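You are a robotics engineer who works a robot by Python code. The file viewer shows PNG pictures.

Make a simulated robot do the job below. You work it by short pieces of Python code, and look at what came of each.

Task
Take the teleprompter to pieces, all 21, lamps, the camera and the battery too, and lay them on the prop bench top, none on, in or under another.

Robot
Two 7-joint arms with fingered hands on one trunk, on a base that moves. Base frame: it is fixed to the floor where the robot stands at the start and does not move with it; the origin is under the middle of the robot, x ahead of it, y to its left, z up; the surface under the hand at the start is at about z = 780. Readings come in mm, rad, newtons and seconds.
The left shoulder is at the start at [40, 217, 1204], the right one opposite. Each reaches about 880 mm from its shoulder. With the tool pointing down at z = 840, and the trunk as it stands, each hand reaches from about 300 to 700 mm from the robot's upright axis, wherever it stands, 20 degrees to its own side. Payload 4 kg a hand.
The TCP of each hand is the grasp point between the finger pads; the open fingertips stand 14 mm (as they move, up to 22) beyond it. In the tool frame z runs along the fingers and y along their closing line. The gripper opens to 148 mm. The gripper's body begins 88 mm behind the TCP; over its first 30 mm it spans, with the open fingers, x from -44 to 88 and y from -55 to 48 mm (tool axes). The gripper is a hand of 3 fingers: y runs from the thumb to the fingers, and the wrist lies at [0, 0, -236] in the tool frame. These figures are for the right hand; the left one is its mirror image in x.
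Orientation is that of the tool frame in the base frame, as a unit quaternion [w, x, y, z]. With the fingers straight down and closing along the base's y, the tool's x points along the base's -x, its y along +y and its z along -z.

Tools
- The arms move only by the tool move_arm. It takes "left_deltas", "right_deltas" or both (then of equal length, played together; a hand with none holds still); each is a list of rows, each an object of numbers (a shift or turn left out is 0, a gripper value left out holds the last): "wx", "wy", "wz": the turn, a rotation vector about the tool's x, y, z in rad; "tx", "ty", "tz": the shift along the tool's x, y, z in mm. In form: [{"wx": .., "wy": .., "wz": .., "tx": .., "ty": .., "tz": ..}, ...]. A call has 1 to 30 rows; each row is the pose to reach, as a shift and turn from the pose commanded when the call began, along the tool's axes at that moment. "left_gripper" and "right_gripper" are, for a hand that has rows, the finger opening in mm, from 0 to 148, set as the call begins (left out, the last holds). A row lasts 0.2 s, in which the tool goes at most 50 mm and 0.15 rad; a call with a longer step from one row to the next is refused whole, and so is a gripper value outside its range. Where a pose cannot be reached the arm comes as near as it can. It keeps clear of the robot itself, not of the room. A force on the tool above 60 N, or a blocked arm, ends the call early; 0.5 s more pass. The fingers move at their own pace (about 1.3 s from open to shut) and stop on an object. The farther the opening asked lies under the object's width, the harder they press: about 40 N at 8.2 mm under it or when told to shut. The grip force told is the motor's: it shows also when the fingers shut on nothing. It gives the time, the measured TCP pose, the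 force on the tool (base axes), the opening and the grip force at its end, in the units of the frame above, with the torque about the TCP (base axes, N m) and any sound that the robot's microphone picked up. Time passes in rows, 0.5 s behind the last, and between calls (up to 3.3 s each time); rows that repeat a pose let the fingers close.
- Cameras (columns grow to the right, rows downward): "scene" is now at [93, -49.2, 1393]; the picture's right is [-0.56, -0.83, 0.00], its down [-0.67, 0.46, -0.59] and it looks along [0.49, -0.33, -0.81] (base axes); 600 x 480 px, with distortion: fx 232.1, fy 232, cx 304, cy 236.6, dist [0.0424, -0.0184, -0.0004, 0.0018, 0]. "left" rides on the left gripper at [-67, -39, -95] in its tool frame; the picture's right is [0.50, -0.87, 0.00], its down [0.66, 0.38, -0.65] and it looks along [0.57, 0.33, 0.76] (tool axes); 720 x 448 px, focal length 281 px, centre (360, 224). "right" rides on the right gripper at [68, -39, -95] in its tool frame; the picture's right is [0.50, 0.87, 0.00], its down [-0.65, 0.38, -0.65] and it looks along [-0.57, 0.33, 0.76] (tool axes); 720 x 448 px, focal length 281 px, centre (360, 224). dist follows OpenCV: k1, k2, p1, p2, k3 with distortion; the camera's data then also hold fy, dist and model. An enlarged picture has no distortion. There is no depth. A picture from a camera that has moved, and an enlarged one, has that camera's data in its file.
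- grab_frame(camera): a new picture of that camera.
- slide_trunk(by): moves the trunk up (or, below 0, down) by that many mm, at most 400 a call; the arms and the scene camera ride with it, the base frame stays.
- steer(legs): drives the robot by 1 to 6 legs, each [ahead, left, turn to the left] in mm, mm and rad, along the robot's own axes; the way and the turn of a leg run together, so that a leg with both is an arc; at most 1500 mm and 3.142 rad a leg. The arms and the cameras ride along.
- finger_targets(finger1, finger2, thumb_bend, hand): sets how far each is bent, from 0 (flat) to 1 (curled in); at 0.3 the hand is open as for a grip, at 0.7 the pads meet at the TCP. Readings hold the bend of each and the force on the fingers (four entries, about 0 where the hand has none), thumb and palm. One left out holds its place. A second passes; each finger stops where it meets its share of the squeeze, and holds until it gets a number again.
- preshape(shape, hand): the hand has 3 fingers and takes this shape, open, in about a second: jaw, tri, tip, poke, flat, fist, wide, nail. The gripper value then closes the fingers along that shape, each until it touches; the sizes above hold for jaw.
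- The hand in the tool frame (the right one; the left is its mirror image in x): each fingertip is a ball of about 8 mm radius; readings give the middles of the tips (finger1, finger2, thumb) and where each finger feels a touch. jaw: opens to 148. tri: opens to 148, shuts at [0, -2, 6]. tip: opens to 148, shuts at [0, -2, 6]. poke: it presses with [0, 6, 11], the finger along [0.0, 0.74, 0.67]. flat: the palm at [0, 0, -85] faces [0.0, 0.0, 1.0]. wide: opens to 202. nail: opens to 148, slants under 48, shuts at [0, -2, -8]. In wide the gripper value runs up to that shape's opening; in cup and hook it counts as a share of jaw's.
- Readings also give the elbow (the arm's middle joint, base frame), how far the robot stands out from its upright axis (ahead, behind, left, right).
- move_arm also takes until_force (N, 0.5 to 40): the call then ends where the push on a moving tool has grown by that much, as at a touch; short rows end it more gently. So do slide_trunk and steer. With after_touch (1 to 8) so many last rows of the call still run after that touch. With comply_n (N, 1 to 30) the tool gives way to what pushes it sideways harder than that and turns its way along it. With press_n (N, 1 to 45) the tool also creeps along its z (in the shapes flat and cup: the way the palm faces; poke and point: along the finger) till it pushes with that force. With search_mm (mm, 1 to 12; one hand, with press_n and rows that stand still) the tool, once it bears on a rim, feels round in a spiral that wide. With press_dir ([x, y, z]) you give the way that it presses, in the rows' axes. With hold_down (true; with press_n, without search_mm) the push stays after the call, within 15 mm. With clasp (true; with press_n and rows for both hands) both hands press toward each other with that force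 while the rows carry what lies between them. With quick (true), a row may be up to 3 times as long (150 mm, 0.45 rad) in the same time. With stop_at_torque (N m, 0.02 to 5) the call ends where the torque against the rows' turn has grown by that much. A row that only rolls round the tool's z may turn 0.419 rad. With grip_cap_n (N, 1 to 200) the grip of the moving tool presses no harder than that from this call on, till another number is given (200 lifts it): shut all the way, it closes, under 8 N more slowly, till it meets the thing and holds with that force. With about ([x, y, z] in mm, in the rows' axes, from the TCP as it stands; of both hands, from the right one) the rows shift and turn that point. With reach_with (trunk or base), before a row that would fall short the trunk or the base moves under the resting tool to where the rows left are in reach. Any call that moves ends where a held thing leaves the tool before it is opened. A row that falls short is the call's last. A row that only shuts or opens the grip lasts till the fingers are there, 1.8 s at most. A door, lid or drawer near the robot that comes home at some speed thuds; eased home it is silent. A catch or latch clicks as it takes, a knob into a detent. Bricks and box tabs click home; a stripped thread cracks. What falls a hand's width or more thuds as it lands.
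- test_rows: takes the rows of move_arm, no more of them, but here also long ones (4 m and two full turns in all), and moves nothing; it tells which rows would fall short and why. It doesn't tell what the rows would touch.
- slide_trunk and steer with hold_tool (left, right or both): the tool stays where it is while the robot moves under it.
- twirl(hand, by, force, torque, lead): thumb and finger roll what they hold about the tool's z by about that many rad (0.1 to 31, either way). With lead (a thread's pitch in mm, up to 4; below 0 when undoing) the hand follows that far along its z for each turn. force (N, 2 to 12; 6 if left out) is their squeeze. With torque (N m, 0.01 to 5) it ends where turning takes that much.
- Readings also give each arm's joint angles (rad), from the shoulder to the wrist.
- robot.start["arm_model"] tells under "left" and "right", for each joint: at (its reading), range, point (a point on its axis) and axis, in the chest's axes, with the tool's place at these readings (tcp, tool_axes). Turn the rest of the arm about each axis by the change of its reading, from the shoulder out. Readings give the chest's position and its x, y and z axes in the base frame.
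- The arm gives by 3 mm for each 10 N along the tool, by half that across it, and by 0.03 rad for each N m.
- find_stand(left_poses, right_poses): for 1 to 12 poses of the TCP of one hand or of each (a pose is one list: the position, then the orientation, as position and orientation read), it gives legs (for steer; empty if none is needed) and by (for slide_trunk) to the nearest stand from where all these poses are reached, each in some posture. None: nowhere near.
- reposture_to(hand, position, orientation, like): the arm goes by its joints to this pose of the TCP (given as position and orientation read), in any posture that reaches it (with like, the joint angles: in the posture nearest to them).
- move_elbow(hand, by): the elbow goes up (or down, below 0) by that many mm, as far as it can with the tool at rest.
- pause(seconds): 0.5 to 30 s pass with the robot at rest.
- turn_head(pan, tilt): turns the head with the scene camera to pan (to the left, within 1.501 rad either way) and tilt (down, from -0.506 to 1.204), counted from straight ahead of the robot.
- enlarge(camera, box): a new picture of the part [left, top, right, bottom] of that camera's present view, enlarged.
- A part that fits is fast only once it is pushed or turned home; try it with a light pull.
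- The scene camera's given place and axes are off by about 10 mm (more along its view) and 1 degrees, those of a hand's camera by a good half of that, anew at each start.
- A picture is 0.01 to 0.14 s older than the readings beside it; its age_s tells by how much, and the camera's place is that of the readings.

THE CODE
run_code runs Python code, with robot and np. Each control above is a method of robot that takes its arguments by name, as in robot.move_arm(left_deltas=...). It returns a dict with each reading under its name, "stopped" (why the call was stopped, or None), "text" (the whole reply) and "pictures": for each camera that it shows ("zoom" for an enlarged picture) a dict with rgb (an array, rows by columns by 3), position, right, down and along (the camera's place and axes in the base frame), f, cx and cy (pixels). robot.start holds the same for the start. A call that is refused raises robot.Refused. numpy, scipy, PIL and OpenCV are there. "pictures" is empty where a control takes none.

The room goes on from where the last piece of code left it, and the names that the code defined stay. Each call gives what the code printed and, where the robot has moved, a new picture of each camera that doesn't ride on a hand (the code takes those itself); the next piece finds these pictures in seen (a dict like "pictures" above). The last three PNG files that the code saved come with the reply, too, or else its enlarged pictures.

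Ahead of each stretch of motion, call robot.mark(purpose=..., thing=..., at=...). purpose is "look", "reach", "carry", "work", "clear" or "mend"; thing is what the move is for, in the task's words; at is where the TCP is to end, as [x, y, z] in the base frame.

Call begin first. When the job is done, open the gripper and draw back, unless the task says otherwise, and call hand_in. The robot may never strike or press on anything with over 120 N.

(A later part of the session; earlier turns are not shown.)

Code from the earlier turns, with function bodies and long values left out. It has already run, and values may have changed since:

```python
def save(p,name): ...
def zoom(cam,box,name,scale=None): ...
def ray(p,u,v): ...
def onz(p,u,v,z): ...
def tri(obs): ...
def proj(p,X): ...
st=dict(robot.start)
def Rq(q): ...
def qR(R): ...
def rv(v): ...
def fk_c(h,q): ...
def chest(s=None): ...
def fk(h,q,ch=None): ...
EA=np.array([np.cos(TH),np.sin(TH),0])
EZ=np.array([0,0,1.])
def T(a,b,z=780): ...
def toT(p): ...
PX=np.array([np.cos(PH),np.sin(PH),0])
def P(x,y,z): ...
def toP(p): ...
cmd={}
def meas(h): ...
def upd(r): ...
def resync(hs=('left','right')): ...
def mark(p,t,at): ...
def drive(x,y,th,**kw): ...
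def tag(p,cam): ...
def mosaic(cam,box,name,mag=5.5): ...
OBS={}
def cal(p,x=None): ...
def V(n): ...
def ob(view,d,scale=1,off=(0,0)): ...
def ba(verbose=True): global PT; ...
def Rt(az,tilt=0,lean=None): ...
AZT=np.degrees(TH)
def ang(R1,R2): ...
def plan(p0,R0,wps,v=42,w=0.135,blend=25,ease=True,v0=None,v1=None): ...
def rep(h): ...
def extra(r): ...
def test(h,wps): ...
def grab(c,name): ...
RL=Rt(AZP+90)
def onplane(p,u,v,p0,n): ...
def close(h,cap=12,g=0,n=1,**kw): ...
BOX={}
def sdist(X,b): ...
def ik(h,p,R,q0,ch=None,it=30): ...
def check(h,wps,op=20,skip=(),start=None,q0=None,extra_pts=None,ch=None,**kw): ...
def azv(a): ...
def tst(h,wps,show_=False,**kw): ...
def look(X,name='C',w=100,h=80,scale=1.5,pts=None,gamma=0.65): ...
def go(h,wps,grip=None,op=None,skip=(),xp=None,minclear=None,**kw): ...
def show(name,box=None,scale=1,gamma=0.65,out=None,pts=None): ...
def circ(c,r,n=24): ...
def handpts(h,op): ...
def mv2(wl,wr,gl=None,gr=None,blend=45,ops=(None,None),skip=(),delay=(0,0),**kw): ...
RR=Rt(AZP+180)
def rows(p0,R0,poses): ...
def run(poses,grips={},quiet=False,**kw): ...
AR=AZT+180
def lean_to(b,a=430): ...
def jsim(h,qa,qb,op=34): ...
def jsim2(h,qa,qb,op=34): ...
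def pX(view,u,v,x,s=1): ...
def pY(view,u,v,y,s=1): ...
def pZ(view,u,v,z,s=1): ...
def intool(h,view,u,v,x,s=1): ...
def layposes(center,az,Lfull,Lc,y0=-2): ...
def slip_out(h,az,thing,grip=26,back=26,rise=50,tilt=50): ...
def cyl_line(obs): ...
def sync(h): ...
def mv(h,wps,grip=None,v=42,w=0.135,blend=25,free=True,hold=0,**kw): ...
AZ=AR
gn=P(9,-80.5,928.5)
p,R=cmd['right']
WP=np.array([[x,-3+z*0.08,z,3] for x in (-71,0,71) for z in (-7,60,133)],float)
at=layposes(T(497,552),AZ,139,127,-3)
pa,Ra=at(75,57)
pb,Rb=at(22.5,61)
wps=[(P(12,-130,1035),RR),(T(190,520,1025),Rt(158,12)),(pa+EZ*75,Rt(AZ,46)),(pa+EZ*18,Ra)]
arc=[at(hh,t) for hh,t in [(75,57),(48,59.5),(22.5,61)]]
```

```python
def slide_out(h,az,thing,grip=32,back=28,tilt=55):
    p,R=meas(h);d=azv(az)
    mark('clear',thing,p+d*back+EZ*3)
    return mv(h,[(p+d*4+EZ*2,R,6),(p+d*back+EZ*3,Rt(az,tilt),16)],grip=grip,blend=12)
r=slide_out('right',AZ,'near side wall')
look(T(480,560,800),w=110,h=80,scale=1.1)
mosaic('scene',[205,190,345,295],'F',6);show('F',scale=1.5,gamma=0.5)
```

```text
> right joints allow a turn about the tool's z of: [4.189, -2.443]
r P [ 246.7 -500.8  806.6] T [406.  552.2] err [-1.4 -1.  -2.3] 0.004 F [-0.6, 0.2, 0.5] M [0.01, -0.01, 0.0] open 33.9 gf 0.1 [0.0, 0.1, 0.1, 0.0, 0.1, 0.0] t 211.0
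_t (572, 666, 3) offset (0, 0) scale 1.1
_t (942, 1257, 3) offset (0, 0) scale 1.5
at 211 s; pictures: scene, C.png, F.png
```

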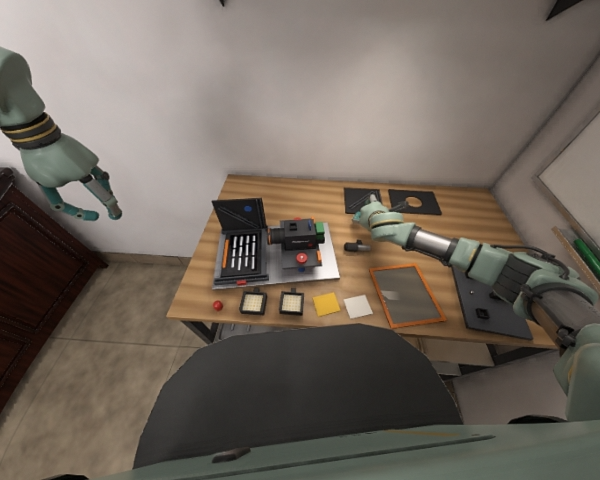

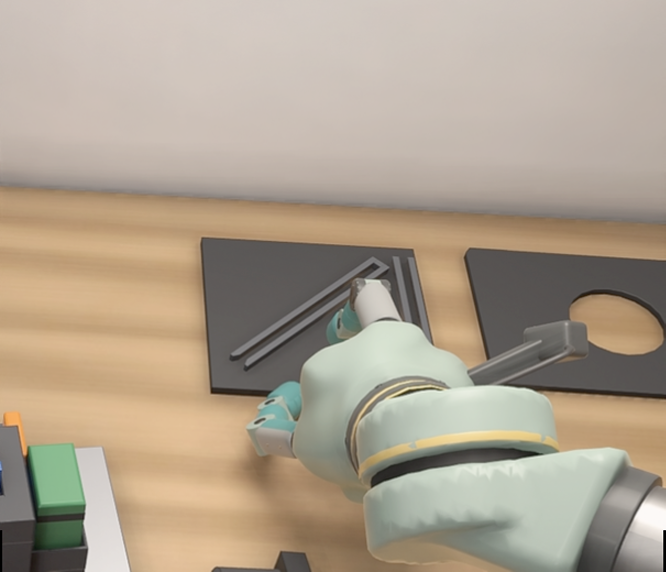

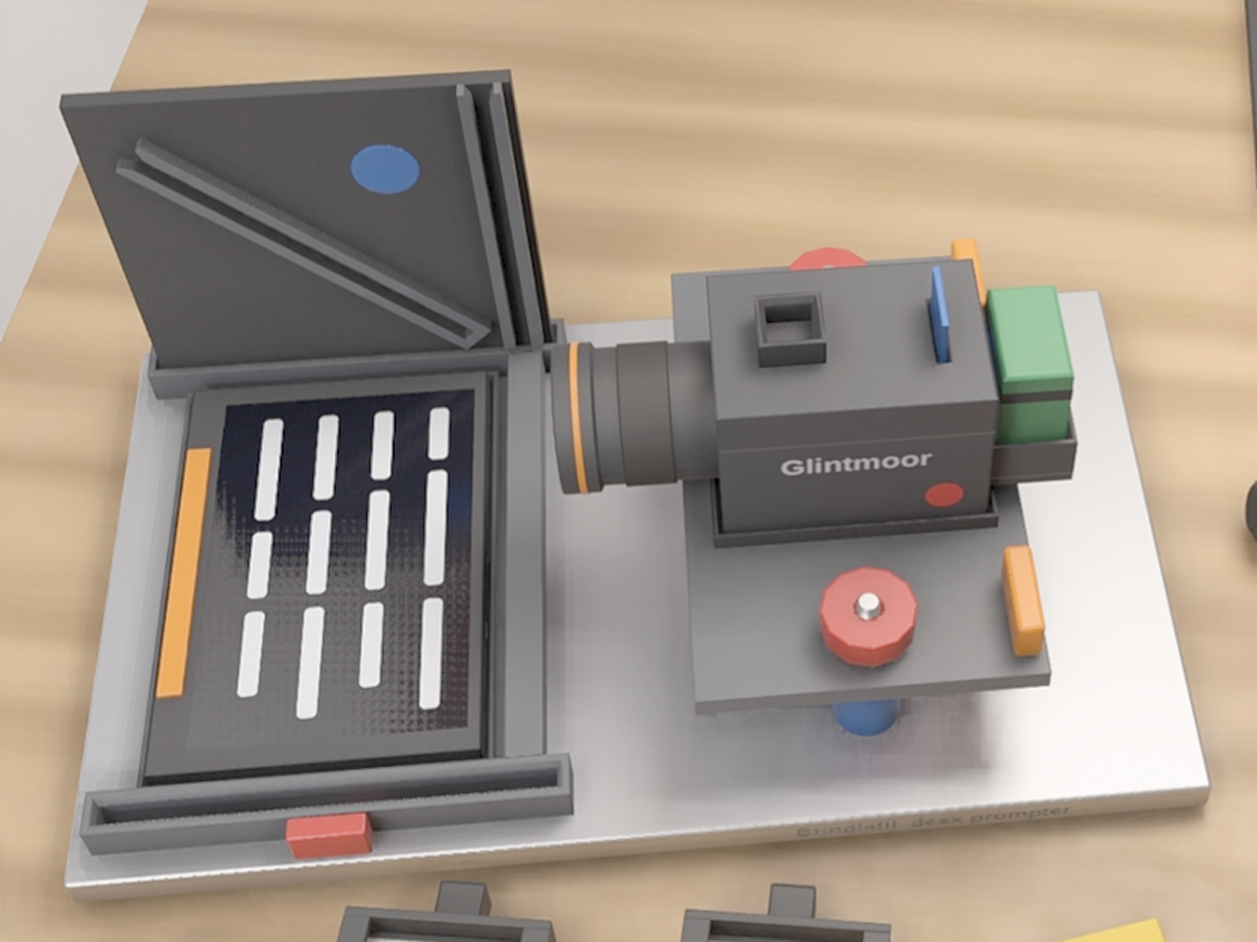

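```python
print('near wall',[toT(onz(V('C'),u/1.1,v/1.1,786)) for u,v in [(202,238),(413,250),(211,388)]])
BOX['wn']=('T',[420,480,780],[562,624,793])
print([pZ('F',u,v,933,1.5) for u,v in [(61,108),(64,96),(511,70),(511,82)]])
BOX['trough']=('P',[9,-157,790],[207,-5,807])
gf=P(197,-80.5,928.5)
q1=check('left',[(gf+EZ*60,RR),(gf,RR),(gf+EZ*45,RR)],skip=tuple(BOX))
cmd_save=cmd['left']
for c,az in [((480,170),135),((480,190),128),((480,230),125),((470,170),140),((490,250),130)]:
    at=layposes(T(*c),az,139,127,-3);pa,Ra=at(75,57);pb,Rb=at(24,61)
    wps=[(gf+EZ*50+PX*50,Rt(az+12,25)),(pa+EZ*18,Ra),(pb,Rb)]
    print(c,az,end=' ');check('left',wps,start=(gf+EZ*45,RR),q0=q1,op=32,skip=('wf','table'))
    print('    ',tst('left',[(gf+EZ*60,RR),(gf+EZ*45,RR)]+wps)[:110])
```

```text
near wall [array([548.4, 479.5, 786. ]), array([549.1, 618.1, 786. ]), array([410.7, 479.8, 786. ])]
[array([197.4,  -9.2, 933. ]), array([202.8,  -9.4, 933. ]), array([ 203.7, -149. ,  933. ]), array([ 198. , -149.1,  933. ])]
11 rows; ik err 0.2 q [1.55, 0.31, -1.54, 1.05, -2.23, 1.93, 0.11] elbowT [  35.6   21.9 1206.1]
(480, 170) 135 12 rows; ik err 0.1 q [0.93, 0.33, -1.17, 0.86, -2.07, 0.27, -0.22] elbowT [ -30.8   23.2 1010.5]
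  trough 18 row 11 [0.0, 39.0, -115.0]
  plate 26 row 11 [18.0, 34.0, -98.0]
     every row is in reach
(480, 190) 128 12 rows; ik err 0.1 q [0.9, 0.26, -0.95, 0.72, -1.67, 0.45, -0.96] elbowT [ -25.    46.1 1004. ]
  trough 22 row 11 [18.0, 34.0, -115.0]
  plate 29 row 11 [18.0, 34.0, -98.0]
     every row is in reach
(480, 230) 125 13 rows; ik err 0.2 q [0.91, 0.2, -0.93, 0.69, -1.68, 0.47, -1.01] elbowT [ -17.6   65.9 1003.8]
  trough 21 row 12 [18.0, 34.0, -115.0]
  plate 28 row 12 [18.0, 34.0, -98.0]
     every row is in reach
(470, 170) 140 11 rows; ik err 0.2 q [0.88, 0.35, -1.13, 1.01, -2.72, 0.37, 0.38] elbowT [-44.5  17.6 997. ]
  trough 10 row 10 [0.0, 39.0, -98.0]
  plate 17 row 10 [0.0, 39.0, -98.0]
     every row is in reach
(490, 250) 130 12 rows; ik err 0.2 q [0.95, 0.18, -1.13, 0.74, -1.94, 0.3, -0.46] elbowT [ -10.7   74.4 1009.6]
  trough 20 row 11 [18.0, 34.0, -115.0]
  camera 22 row 11 arm
  plate 27 row 11 [18.0, 34.0, -98.0]
     every row is in reach
at 211 s; pictures: scene
```

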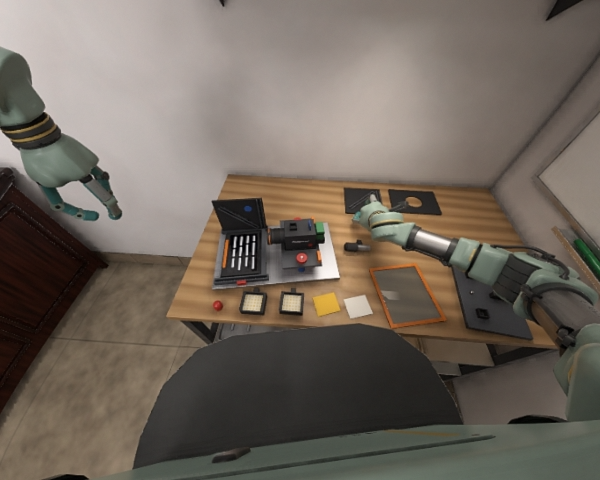

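```python
BOX['wn']=('T',[408,478,780],[550,620,793])
gc=P(109.5,-275.5,917)
p,R=meas('right')
wr=[(p+EZ*45-EA*10,Rt(AZ,48),30),(T(290,450,950),Rt(115,18,AR)),(gc+EZ*42,RL)]
wl=[(T(230,60,1020),RR),(gf+EZ*42,RR)]
mark('reach','far side wall',gf)
r=mv2(wl,wr,gl=30,ops=(30,34))
mosaic('left',[200,0,500,330],'l13',3);show('l13',gamma=0.55,pts=[P(200,y,933) for y in (-10,-40,-80,-120,-150)])
mosaic('right',[200,0,520,280],'r8',3.2);show('r8',gamma=0.55,pts=[PT[k] for k in ('card_f','card_n','bat_nl','bat_nr','bat_fr','cam_nr','cam_nl','stud_n')])
```

```text
9 rows; ik err 0.1 q [1.55, 0.31, -1.54, 1.05, -2.23, 1.93, 0.11] elbowT [  35.6   22.1 1204.1]
  wf 23 row 8 [20.0, 12.0, 6.0]
16 rows; ik err 0.1 q [1.39, 0.31, -1.33, 1.48, 2.12, -2.15, 0.31] elbowT [ 132.3  611.2 1155.5]
  wn -3 row 0 [22.0, 12.0, 6.0]
  table 7 row 0 [22.0, 12.0, 6.0]
  camera 19 row 11 [22.0, 12.0, 6.0]
  mic 23 row 0 [0.0, 39.0, -98.0]
  > left joints allow a turn about the tool's z of: [3.142, -3.142]
  > right joints allow a turn about the tool's z of: [3.491, -3.665]
l P [198.9 -82.6 970. ] T [288.2 148.1] err [ 1.3 -2.6 -0.5] 0.007 F [0.2, -0.1, 0.6] M [0.03, 0.02, 0.03] open 29.7 gf 0.1 [0.0, 0.0, 0.1, 0.0, 0.1, 0.0] t 214.9
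r P [ 109.2 -273.9  959.3] T [232.1 351.8] err [0.2 1.6 0.3] 0.001 F [0.6, 0.6, 0.8] M [-0.01, 0.0, -0.02] open 32.5 gf 0.0 [0.0, 0.0, 0.1, 0.0, 0.0, 0.0] t 214.9
  q [1.553, 0.325, -1.546, 1.087, -2.213, 1.911, 0.143] elbowT [  32.    18.1 1209.2]
  q [1.422, 0.312, -1.384, 1.503, 2.131, -2.098, 0.309] elbowT [ 133.6  615.1 1167. ]
_t (988, 901, 3) offset (0, 0) scale 1
_t (896, 1024, 3) offset (0, 0) scale 1
at 215 s; pictures: scene, l13.png, r8.png
```

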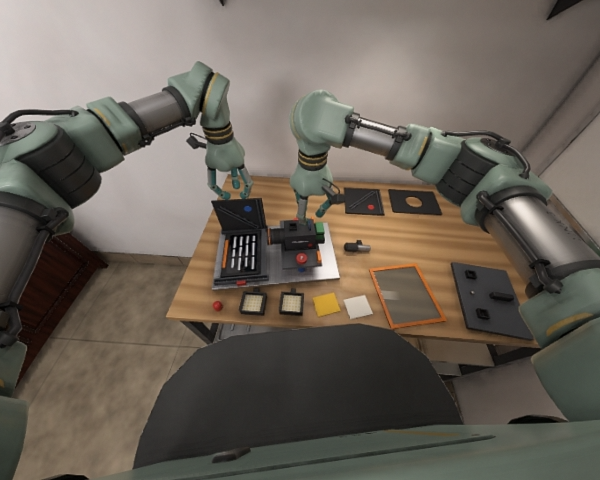

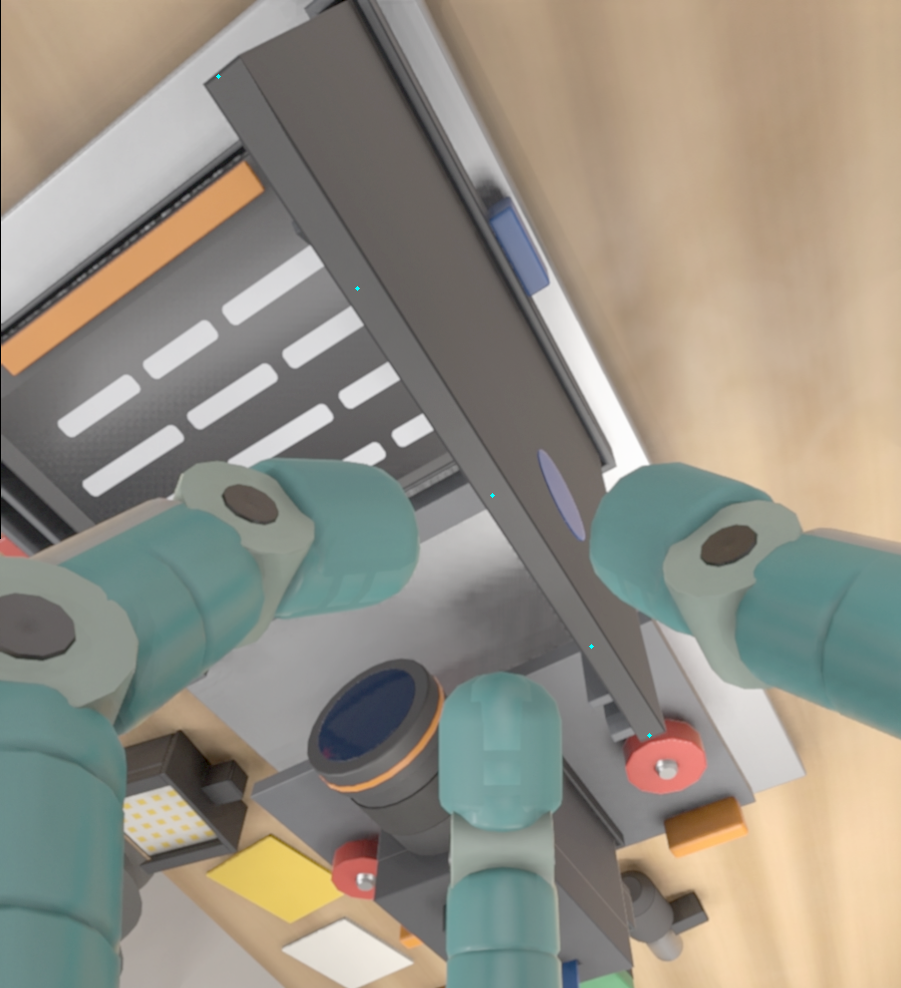

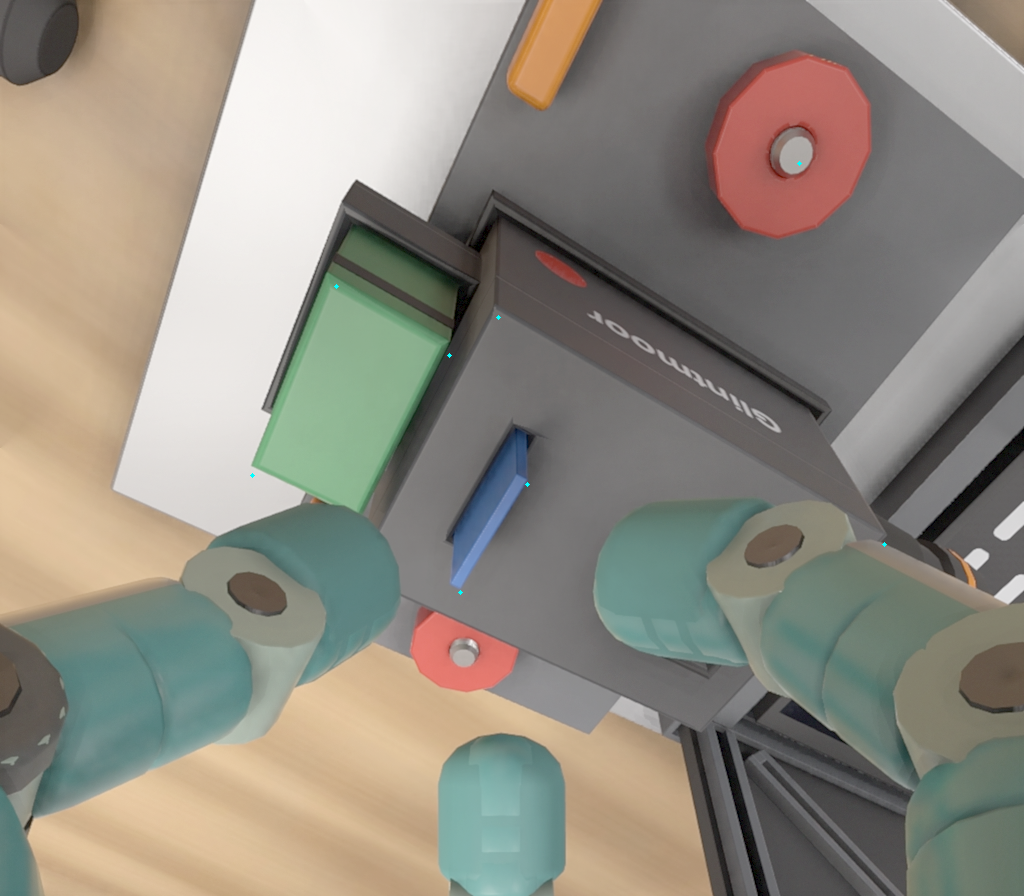

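```python
ob('r8',dict(card_f=(456,585),card_n=(522,481),bat_nl=(450,341),bat_nr=(330,273),bat_fr=(252,464),cam_nr=(496,307),cam_nl=(885,536),stud_n=(795,155),stud_f=(464,655),pl_fr=(113,489),dot_cam=(561,269),cam_fl=(697,731)))
ob('l13',dict(stud_f=(667,770),stud_n=(366,882),pl_fr=(805,775),sh_nl=(253,793)))
for k in ('wf_r','wf_l','wf_li','wn_r','wn_ri','wb_f'): OBS.pop(k,None)
ba(False)
for k in 'stud_n stud_f cam_nr cam_nl cam_fl bat_nl bat_nr bat_fr card_f card_n sh_nl sh_nr pl_fr pl_nr pl_nl pl_fl'.split(): print(k,toP(PT[k]),end='; ')
print([pZ('l13',u,v,933) for u,v in [(205,84),(242,55),(648,738),(666,728)]])
gf=P(197.7,-80.5,928)
r=mv('left',[(gf,RR)],v=20)
r=close('left',22,n=2)
mark('carry','far side wall',T(430,125,806))
p,R=cmd['left']
r=mv('left',[(p+EZ*16,R,6),(p+EZ*42,R,20)],free=False,until_force=18,blend=15)
print(st['left_fingertips'],st['left_touch'])
look(P(200,-80,880),name='E',w=90,h=100,scale=1.4,gamma=0.55)
```

```text
scene [-16.    2.8  15. ] [0.08, 0.92, -0.55]
left [-1.5  2.7  2.2] [-0.05, -0.33, 0.41]
right [ 3.7 -0.8 -0.2] [-0.36, -0.36, 0.37]
rms 0.75 [(np.float64(2.3), 'roof_fr', 'r0'), (np.float64(2.3), 'wh_n', 'B'), (np.float64(1.9), 'roof_nr', 'A'), (np.float64(1.7), 'bat_fr', 'r0')]
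stud_n [  41.1 -249.5  855.4]; stud_f [ 177.  -249.   855.3]; cam_nr [  80.3 -291.7  901. ]; cam_nl [  79.9 -207.7  901.7]; cam_fl [ 137.5 -207.3  901.3]; bat_nl [  90.2 -295.5  897.8]; bat_nr [  89.3 -316.5  899.1]; bat_fr [ 127.8 -317.1  897.7]; card_f [ 120.6 -277.1  916.7]; card_n [  97.  -277.1  917. ]; sh_nl [  21.8 -195.4  837.1]; sh_nr [  21.8 -304.4  837.8]; pl_fr [ 215.8 -355.7  793.5]; pl_nr [   2.4 -357.   793.1]; pl_nl [  0.4   0.9 793.8]; pl_fl [214.7   0.3 794.3]; [array([198.2, -10.8, 933. ]), array([204.3, -10.9, 933. ]), array([ 199.5, -151.3,  933. ]), array([ 204.1, -150.5,  933. ])]
  > left joints allow a turn about the tool's z of: [3.142, -3.142]
l P [196.4 -79.4 930.3] T [285.1 145.3] err [-1.   1.4  2.3] 0.006 F [0.5, 0.1, 0.4] M [-0.01, 0.0, 0.02] open 29.7 gf 0.1 [0.1, 0.1, 0.0, 0.1, 0.1, 0.0] t 216.1
  > left joints allow a turn about the tool's z of: [3.142, -3.142]
l P [195.2 -79.7 928.3] T [284.  145.8] err [-2.2  1.4  0.3] 0.006 F [-3.1, 0.9, -0.8] M [0.02, 0.01, -0.01] open 8.3 gf 21.9 [10.6, 8.9, 0.1, 0.0, 9.3, 0.0] t 217.8
  tips [[-4.3, 4.3, 4.8], [7.4, 4.7, 3.7], [-0.7, -11.0, 4.3]] [0.7, 0.7, 0.67]
  > left joints allow a turn about the tool's z of: [3.142, -3.142]
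  > heard: pop
l P [194.2 -78.9 972.8] T [282.8 145.2] err [-3.   2.5  2.8] 0.007 F [-0.3, 0.3, -1.2] M [0.02, 0.01, -0.01] open 8.0 gf 21.7 [21.6, 0.1, 0.1, 0.0, 21.6, 0.1] t 220.0
[[-4.3, 4.3, 4.8], [5.6, 4.8, 4.3], [0.0, -10.5, 4.8]] [[-3.2, 1.9, 4.9], None, [-0.2, -6.9, 4.8]]
_t (766, 844, 3) offset (0, 0) scale 1.4
at 220 s; pictures: scene, E.png
```

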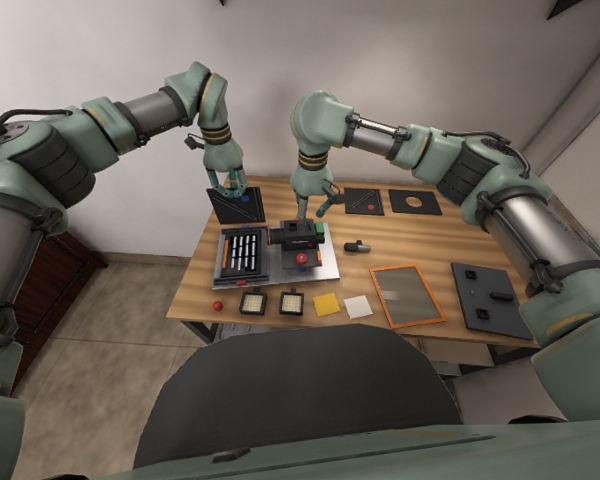

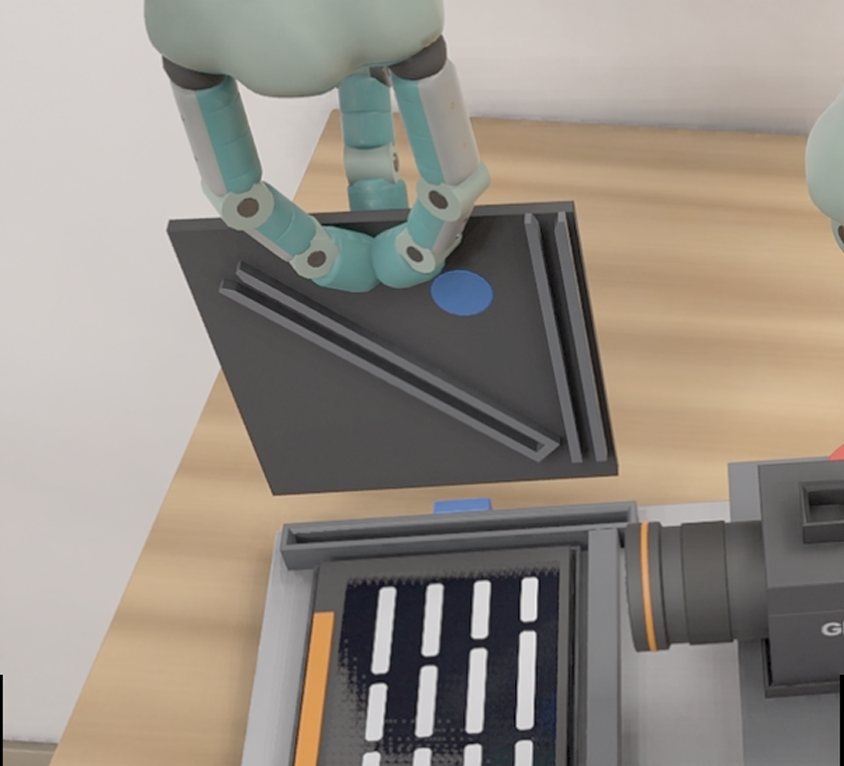

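```python
del BOX['wf']
AZ=131
WP=np.array([[x,-3+z*0.08,z,3] for x in (-71,0,71) for z in (-7,60,133)],float)
at=layposes(T(482,160),AZ,139,127,-3);pa,Ra=at(75,57);pb,Rb=at(23,61)
p,R=meas('left')
wps=[(p+PX*50-EZ*2,Rt(AZ+16,24)),(pa+EZ*18,Ra)]
check('left',wps+[(pb,Rb),(pb+azv(AZ)*28+EZ*3,Rt(AZ,55))],op=32)
mark('carry','far side wall',pb)
r=go('left',wps,op=7,xp=WP,blend=40,v=32)
arc=[at(hh,t) for hh,t in [(75,57),(48,59.5),(23,61)]]
r=mv('left',[(a,b,13) for a,b in arc],blend=20)
print(st['left_fingertips'],st['left_touch'],st['left_joint angles'])
look(T(470,160,800),w=100,h=80,scale=1.4);grab('left','l6');show('l6',scale=1.2)
```

```text
13 rows; ik err 0.3 q [0.95, 0.42, -1.17, 0.94, -1.96, 0.45, -0.42] elbowT [ -39.8   -7.6 1022.3]
  table 5 row 11 [21.0, 12.0, 6.0]
  trough 20 row 12 [44.0, 25.0, -60.0]
  plate 21 row 12 [49.0, 28.0, -44.0]
11 rows; ik err 0.3 q [1.08, 0.34, -1.14, 0.85, -1.94, 0.54, -0.46] elbowT [  -5.6   16.2 1055.3]
  table 14 row 10 [-71.0, 8.0, 133.0]
  trough 27 row 0 [-71.0, 8.0, 133.0]
  wallB 29 row 10 [-71.0, 8.0, 133.0]
  > left joints allow a turn about the tool's z of: [2.618, -4.014]
l P [ 356.  -106.8  875.4] T [447.1 145.4] err [ 0.6 -1.8 -0.4] 0.004 F [-0.1, -0.5, -1.4] M [0.06, 0.06, -0.01] open 8.0 gf 22.4 [0.0, 0.0, 0.0, 0.1, 20.4, 0.0] t 223.5
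  q [1.059, 0.344, -1.103, 0.88, -2.007, 0.56, -0.443] elbowT [ -11.6   15.7 1049.5]
  > left joints allow a turn about the tool's z of: [2.094, -4.538]
l P [337.4 -92.1 805. ] T [426.3 134.1] err [ 1.3  0.3 -0.3] 0.009 F [-0.2, 0.1, 0.8] M [-0.11, -0.11, -0.03] open 8.5 gf 22.0 [0.0, 0.1, 0.0, 0.0, 26.2, 0.1] t 225.4
[[-5.7, 6.6, 4.6], [4.8, 6.0, 3.4], [0.0, -9.5, 2.8]] [None, None, [0.0, -5.7, 5.6]] [0.89, 0.309, -0.953, 0.77, -1.691, 0.407, -0.873]
_t (724, 909, 3) offset (0, 0) scale 1.4
_t (538, 864, 3) offset (0, 0) scale 1.2
at 225 s; pictures: scene, C.png, l6.png
```

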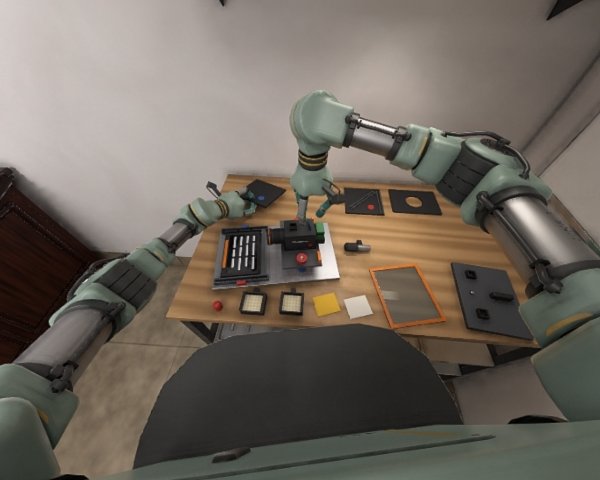

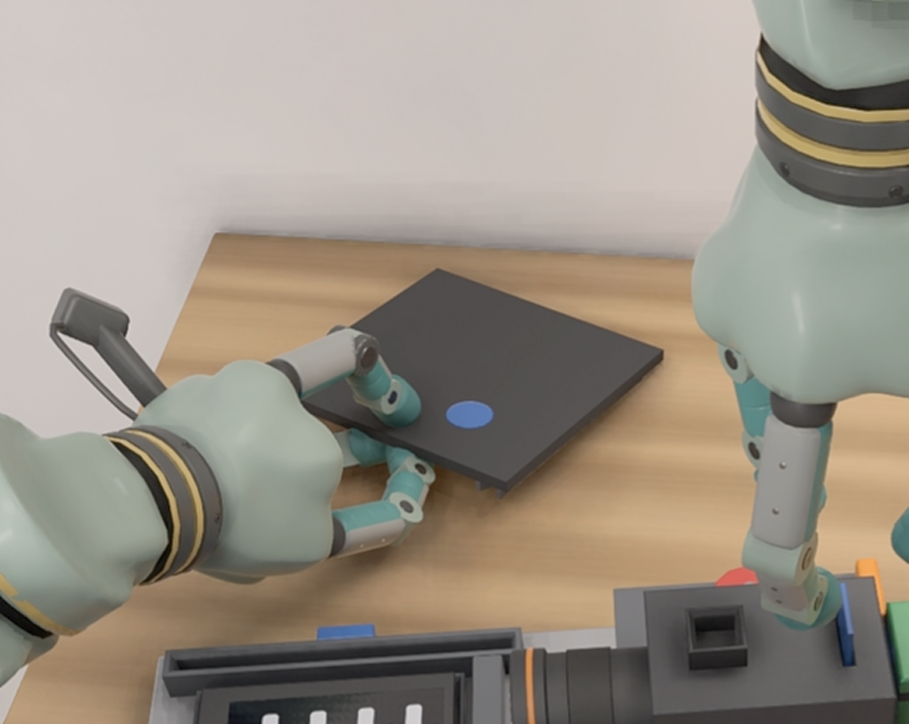

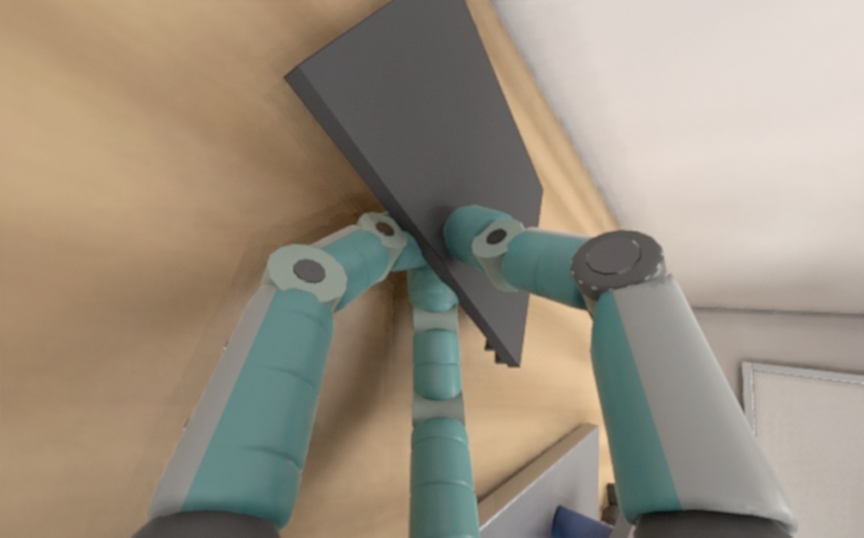

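```python
r=slide_out('left',AZ,'far side wall')
look(T(470,160,800),w=100,h=80,scale=1.1,name='E')
gc=P(108.3,-275.6,917.6)
mark('reach','memory card',gc)
r=mv('right',[(gc,RL)],grip=22,v=18)
r=close('right',14,n=1)
mark('carry','memory card',T(150,500,805))
p,R=cmd['right']
r=mv('right',[(p+EZ*10,R,6),(p+EZ*32,R,14)],free=False,until_force=14,blend=12)
print(st['right_fingertips'],st['right_touch'])
look(gc,w=70,h=60,scale=2);grab('right','r3');show('r3',scale=1.2)
```

```text
> left joints allow a turn about the tool's z of: [2.793, -4.189]
l P [313.9 -76.9 809.4] T [400.5 123. ] err [-0.2 -0.1  1.4] 0.008 F [0.2, -0.3, -0.2] M [0.0, 0.01, 0.01] open 32.1 gf 0.0 [0.0, 0.0, 0.0, 0.0, 0.1, 0.0] t 226.7
_t (569, 714, 3) offset (0, 0) scale 1.1
  > right joints allow a turn about the tool's z of: [3.316, -3.665]
r P [ 108.3 -275.5  917.4] T [231.4 353.5] err [ 0.   0.1 -0.2] 0.003 F [0.0, 0.3, 0.8] M [-0.02, -0.01, -0.01] open 23.1 gf 0.1 [0.0, 0.7, 0.1, 0.0, 0.0, 0.0] t 228.2
  > right joints allow a turn about the tool's z of: [3.316, -3.665]
r P [ 109.8 -275.9  918.4] T [233.  353.7] err [ 1.3 -0.7  0.8] 0.003 F [0.5, -0.6, 1.6] M [0.02, 0.01, -0.01] open 2.2 gf 14.4 [7.3, 8.3, 0.1, 0.0, 7.8, 0.0] t 229.7
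  tips [[5.4, 4.6, 3.9], [-6.8, 3.2, 6.5], [0.4, -10.4, 6.1]] [0.7, 0.7, 0.69]
  > right joints allow a turn about the tool's z of: [3.491, -3.665]
r P [ 108.7 -279.   950.3] T [232.4 356.9] err [-0.6 -3.4  0.7] 0.003 F [0.0, 0.5, -1.0] M [0.07, -0.02, 0.01] open 2.3 gf 14.2 [0.0, 0.1, 0.0, 0.1, 13.1, 0.0] t 231.5
[[5.4, 4.6, 3.9], [-6.5, 4.6, 4.2], [0.4, -8.3, 5.2]] [None, None, [-0.2, -4.4, 4.9]]
_t (958, 1200, 3) offset (0, 0) scale 2
_t (538, 864, 3) offset (0, 0) scale 1.2
at 232 s; pictures: scene, E.png, C.png, r3.png
```

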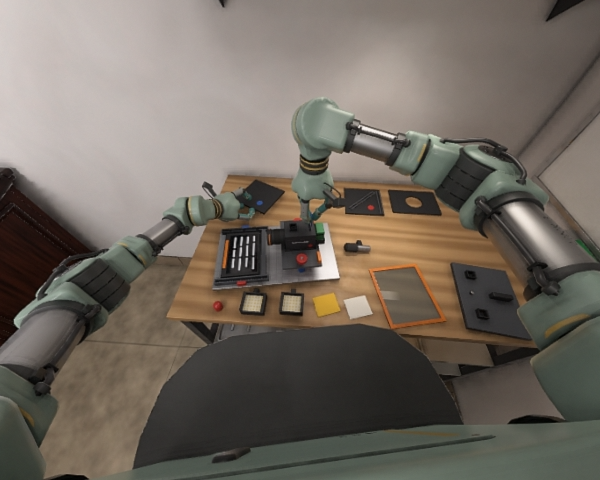

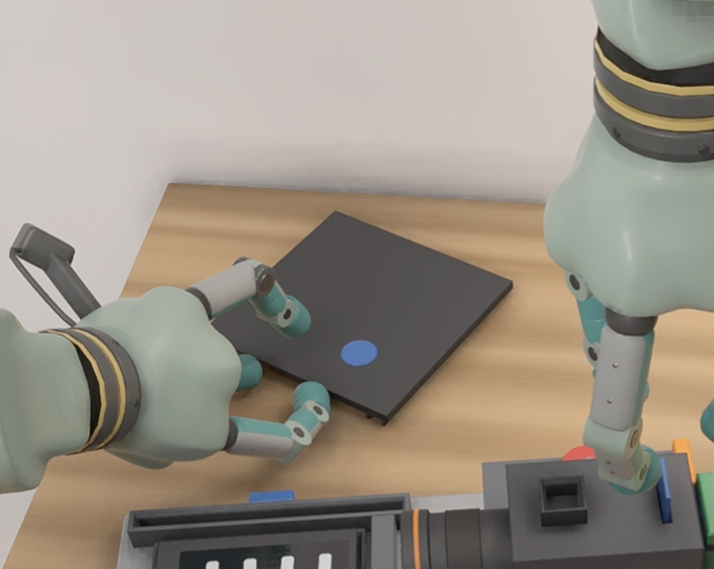

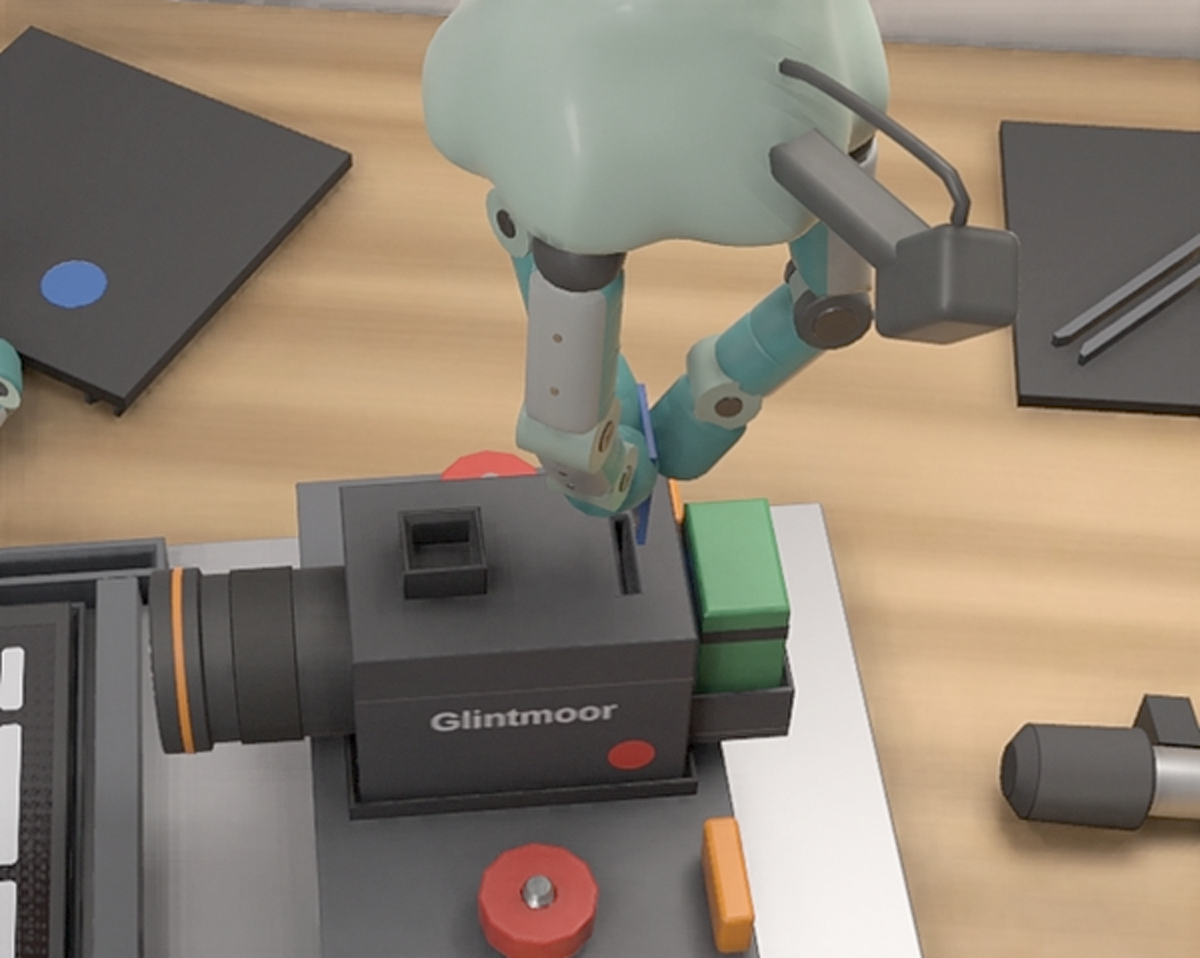

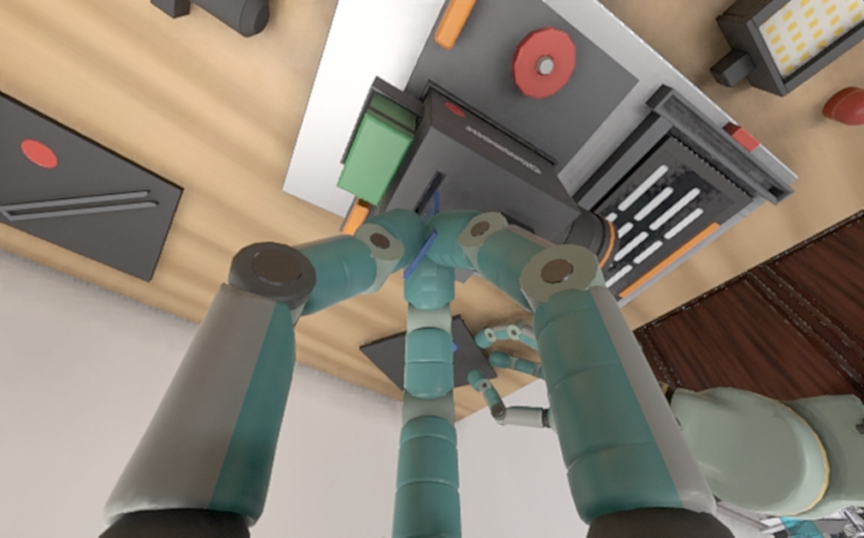

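```python
print(intool('right','C',655,460,12.5,2),intool('right','C',641,543,12.5,2))
print('far wall',[toT(onz(V('E'),u/1.1,v/1.1,792)) for u,v in [(336,211),(513,283),(388,414)]])
BOX['wf']=('T',[395,70,780],[570,250,794]);BOX['camera']=('P',[78,-321,838],[140,-150,903]);BOX['shoe']=('P',[97,-247,900],[121,-223,914])
AZc=AZT+270
def Rc(t): return Rt(AZT+90,t,AZc)
Rk=Rc(45);Ek=T(150,476,781);Ck=Ek+Rk[:,2]*(-27);pk=Ck-Rk@np.array([0,-2,5])
p,R=meas('left')
wl=[(p+EZ*45+azv(AZ)*8,Rt(AZ,48),30),(T(260,40,960),Rt(160,8,AZ)),(T(215,50,965),RR)]
wr=[(P(90,-340,955),Rt(72,12,AZc)),(pk+EZ*80,Rc(35)),(pk+EZ*10,Rk)]
mark('carry','memory card',pk)
r=mv2(wl,wr,ops=(32,3))
look(pk,w=70,h=60,scale=1.6);grab('right','r3');show('r3',scale=1.2)
mosaic('left',[200,0,540,300],'l14',3.2);show('l14',gamma=0.5)
```

```text
[12.5 -2.3  0.2] [12.5 -0.3 29.9]
far wall [array([562.4, 123.6, 792. ]), array([501.3, 249.3, 792. ]), array([380.2, 190.2, 792. ])]
12 rows; ik err 0.3 q [1.52, 0.65, -1.53, 1.43, -2.23, 1.92, 0.15] elbowT [ -30.4  -83.6 1199.8]
  wf -4 row 0 [-21.0, 12.0, 6.0]
  table 10 row 0 [21.0, 12.0, 6.0]
  trough 23 row 0 [44.0, 25.0, -60.0]
  plate 24 row 0 [49.0, 28.0, -44.0]
9 rows; ik err 0.2 q [0.43, 0.92, -0.73, 1.81, 1.91, -1.19, -0.65] elbowT [ -62.5  843.4 1008.9]
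  glass 12 row 8 [0.0, -34.0, -24.0]
  table 15 row 8 [0.0, -10.0, 6.0]
  > left joints allow a turn about the tool's z of: [3.142, -3.142]
  > right joints allow a turn about the tool's z of: [3.84, -2.443]
l P [145.9  26.3 965.1] T [217.5  49.7] err [ 2.4 -0.8  0.1] 0.006 F [0.3, -0.2, -0.6] M [0.0, 0.01, 0.01] open 31.0 gf 0.1 [0.1, 0.1, 0.1, 0.1, 0.0, 0.1] t 235.3
r P [   4.7 -402.3  816. ] T [150.7 496. ] err [1.2 0.8 1. ] 0.007 F [-0.4, 0.3, 1.2] M [-0.03, -0.02, 0.02] open 2.3 gf 14.1 [0.0, 0.0, 0.0, 0.0, 12.9, 0.1] t 235.3
  q [1.532, 0.654, -1.538, 1.429, -2.225, 1.918, 0.15] elbowT [ -31.3  -83.7 1206.2]
  q [0.447, 0.923, -0.745, 1.827, 1.901, -1.185, -0.628] elbowT [ -59.3  848.  1013.2]
_t (765, 960, 3) offset (0, 0) scale 1.6
_t (538, 864, 3) offset (0, 0) scale 1.2
_t (960, 1088, 3) offset (0, 0) scale 1
at 235 s; pictures: scene, C.png, r3.png, l14.png
```

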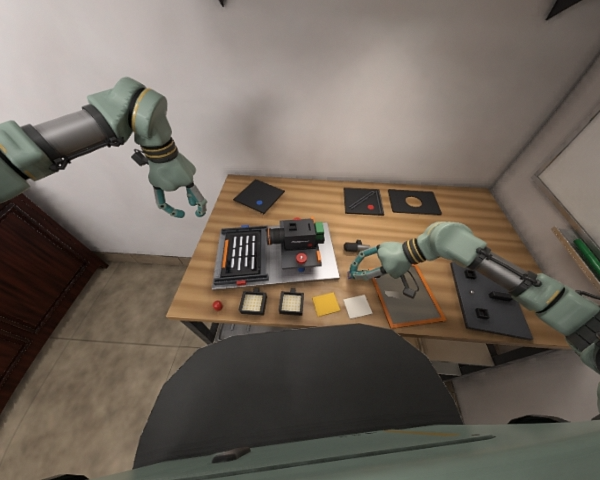

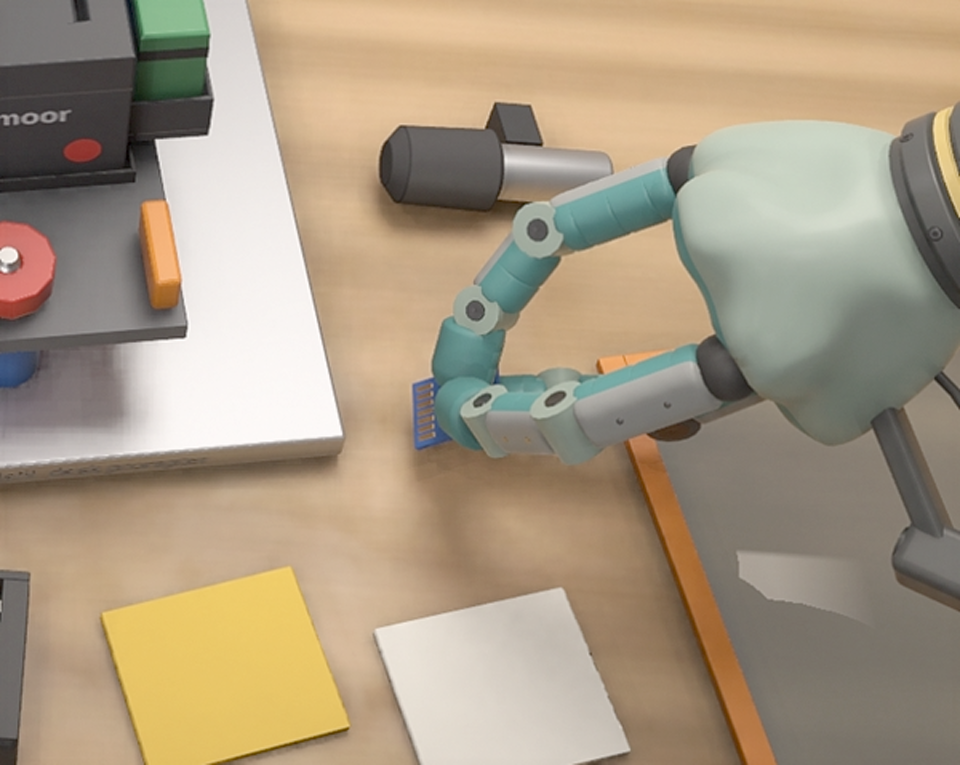

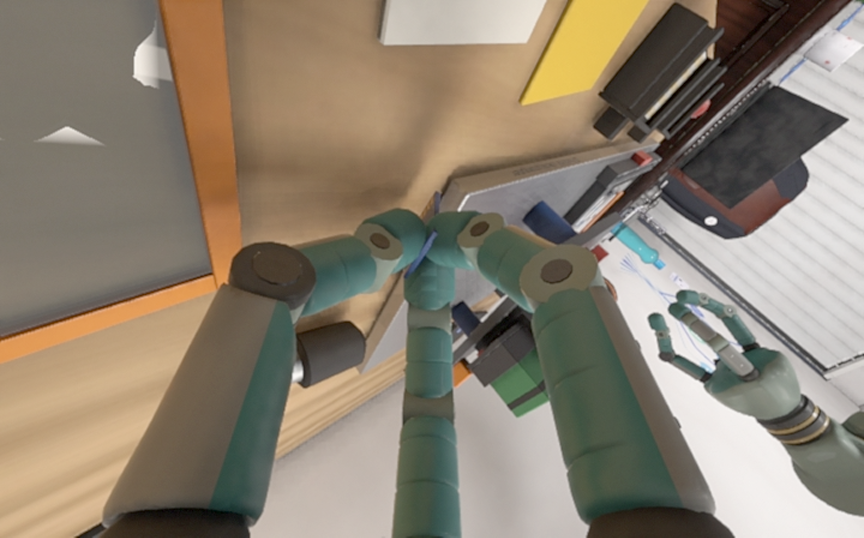

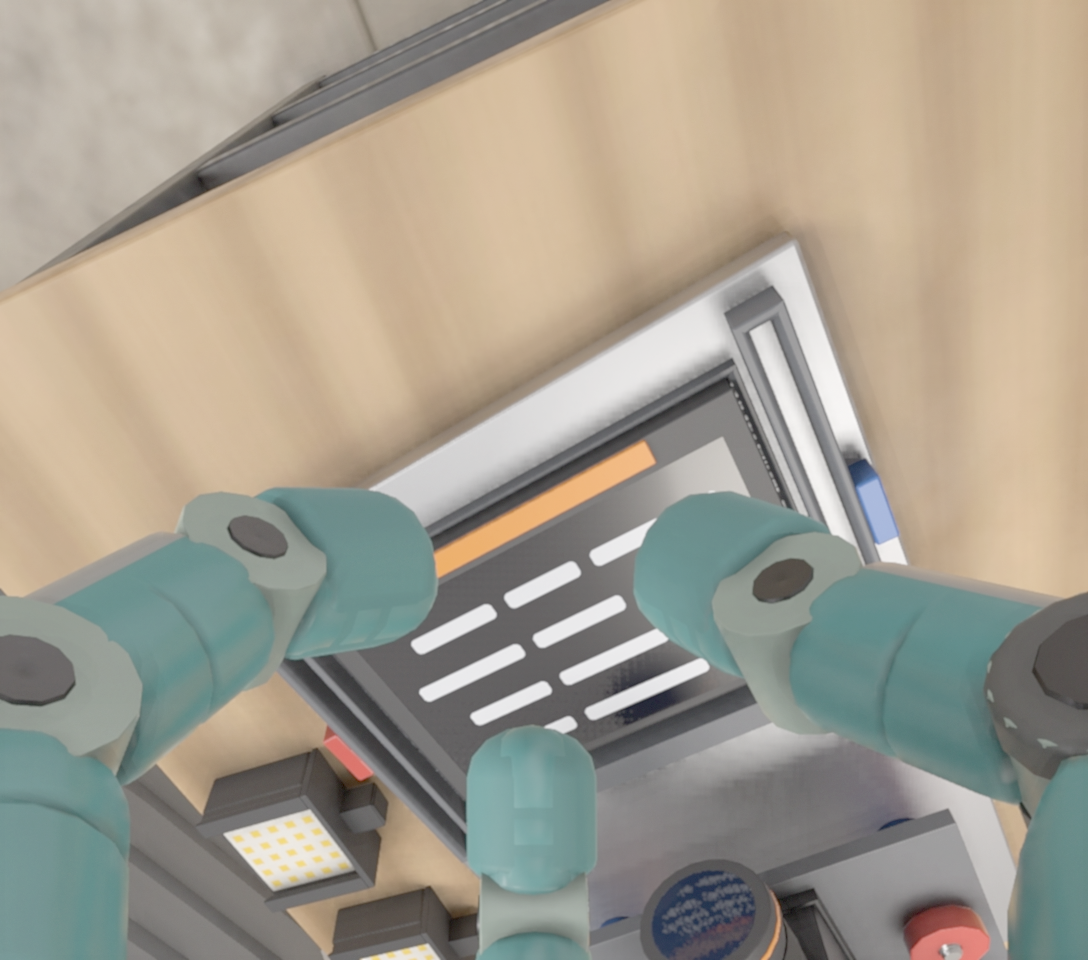

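```python
Rk=Rc(38);pk=T(150,492,801)
r=mv('right',[(pk,Rk)],v=7,blend=12)
p,R=meas('right');d=azv(AZc)
mark('clear','memory card',p+d*18+EZ*45)
r=mv('right',[(p+d*3+EZ*1.5,R,4),(p+d*15+EZ*5,R,9),(p+d*18+EZ*45,Rc(28),25)],grip=12,blend=12)
look(pk,w=70,h=60,scale=1.4)
print('battery holder',[pX('F',u,v,87.5,1.5) for u,v in [(1074,444),(1072,477),(994,449)]],[pZ('r8',u,v,866) for u,v in [(343,203),(262,408),(478,283)]])
```

```text
> right joints allow a turn about the tool's z of: [3.491, -2.618]
r P [   4.9 -399.1  803. ] T [150.5 492.8] err [ 0.1 -1.   2. ] 0.010 F [-3.3, -2.2, 9.1] M [0.12, -0.01, 0.04] open 2.4 gf 14.1 [0.1, 0.0, 0.1, 0.0, 12.7, 0.0] t 236.5
  > right joints allow a turn about the tool's z of: [3.142, -2.967]
r P [   1.6 -413.9  844. ] T [149.7 507.9] err [ 0.6  3.  -4. ] 0.008 F [-0.1, -0.3, -0.5] M [0.03, 0.04, -0.01] open 11.2 gf 0.2 [0.0, 0.0, 0.0, 0.0, 0.0, 0.0] t 238.8
_t (671, 840, 3) offset (0, 0) scale 1.4
battery holder [array([  87.5, -319.6,  867.1]), array([  87.5, -320.6,  849.4]), array([  87.5, -294. ,  867.4])] [array([  87.6, -320.2,  866. ]), array([ 131.9, -320.3,  866. ]), array([  87.5, -292.1,  866. ])]
at 239 s; pictures: scene, C.png
```

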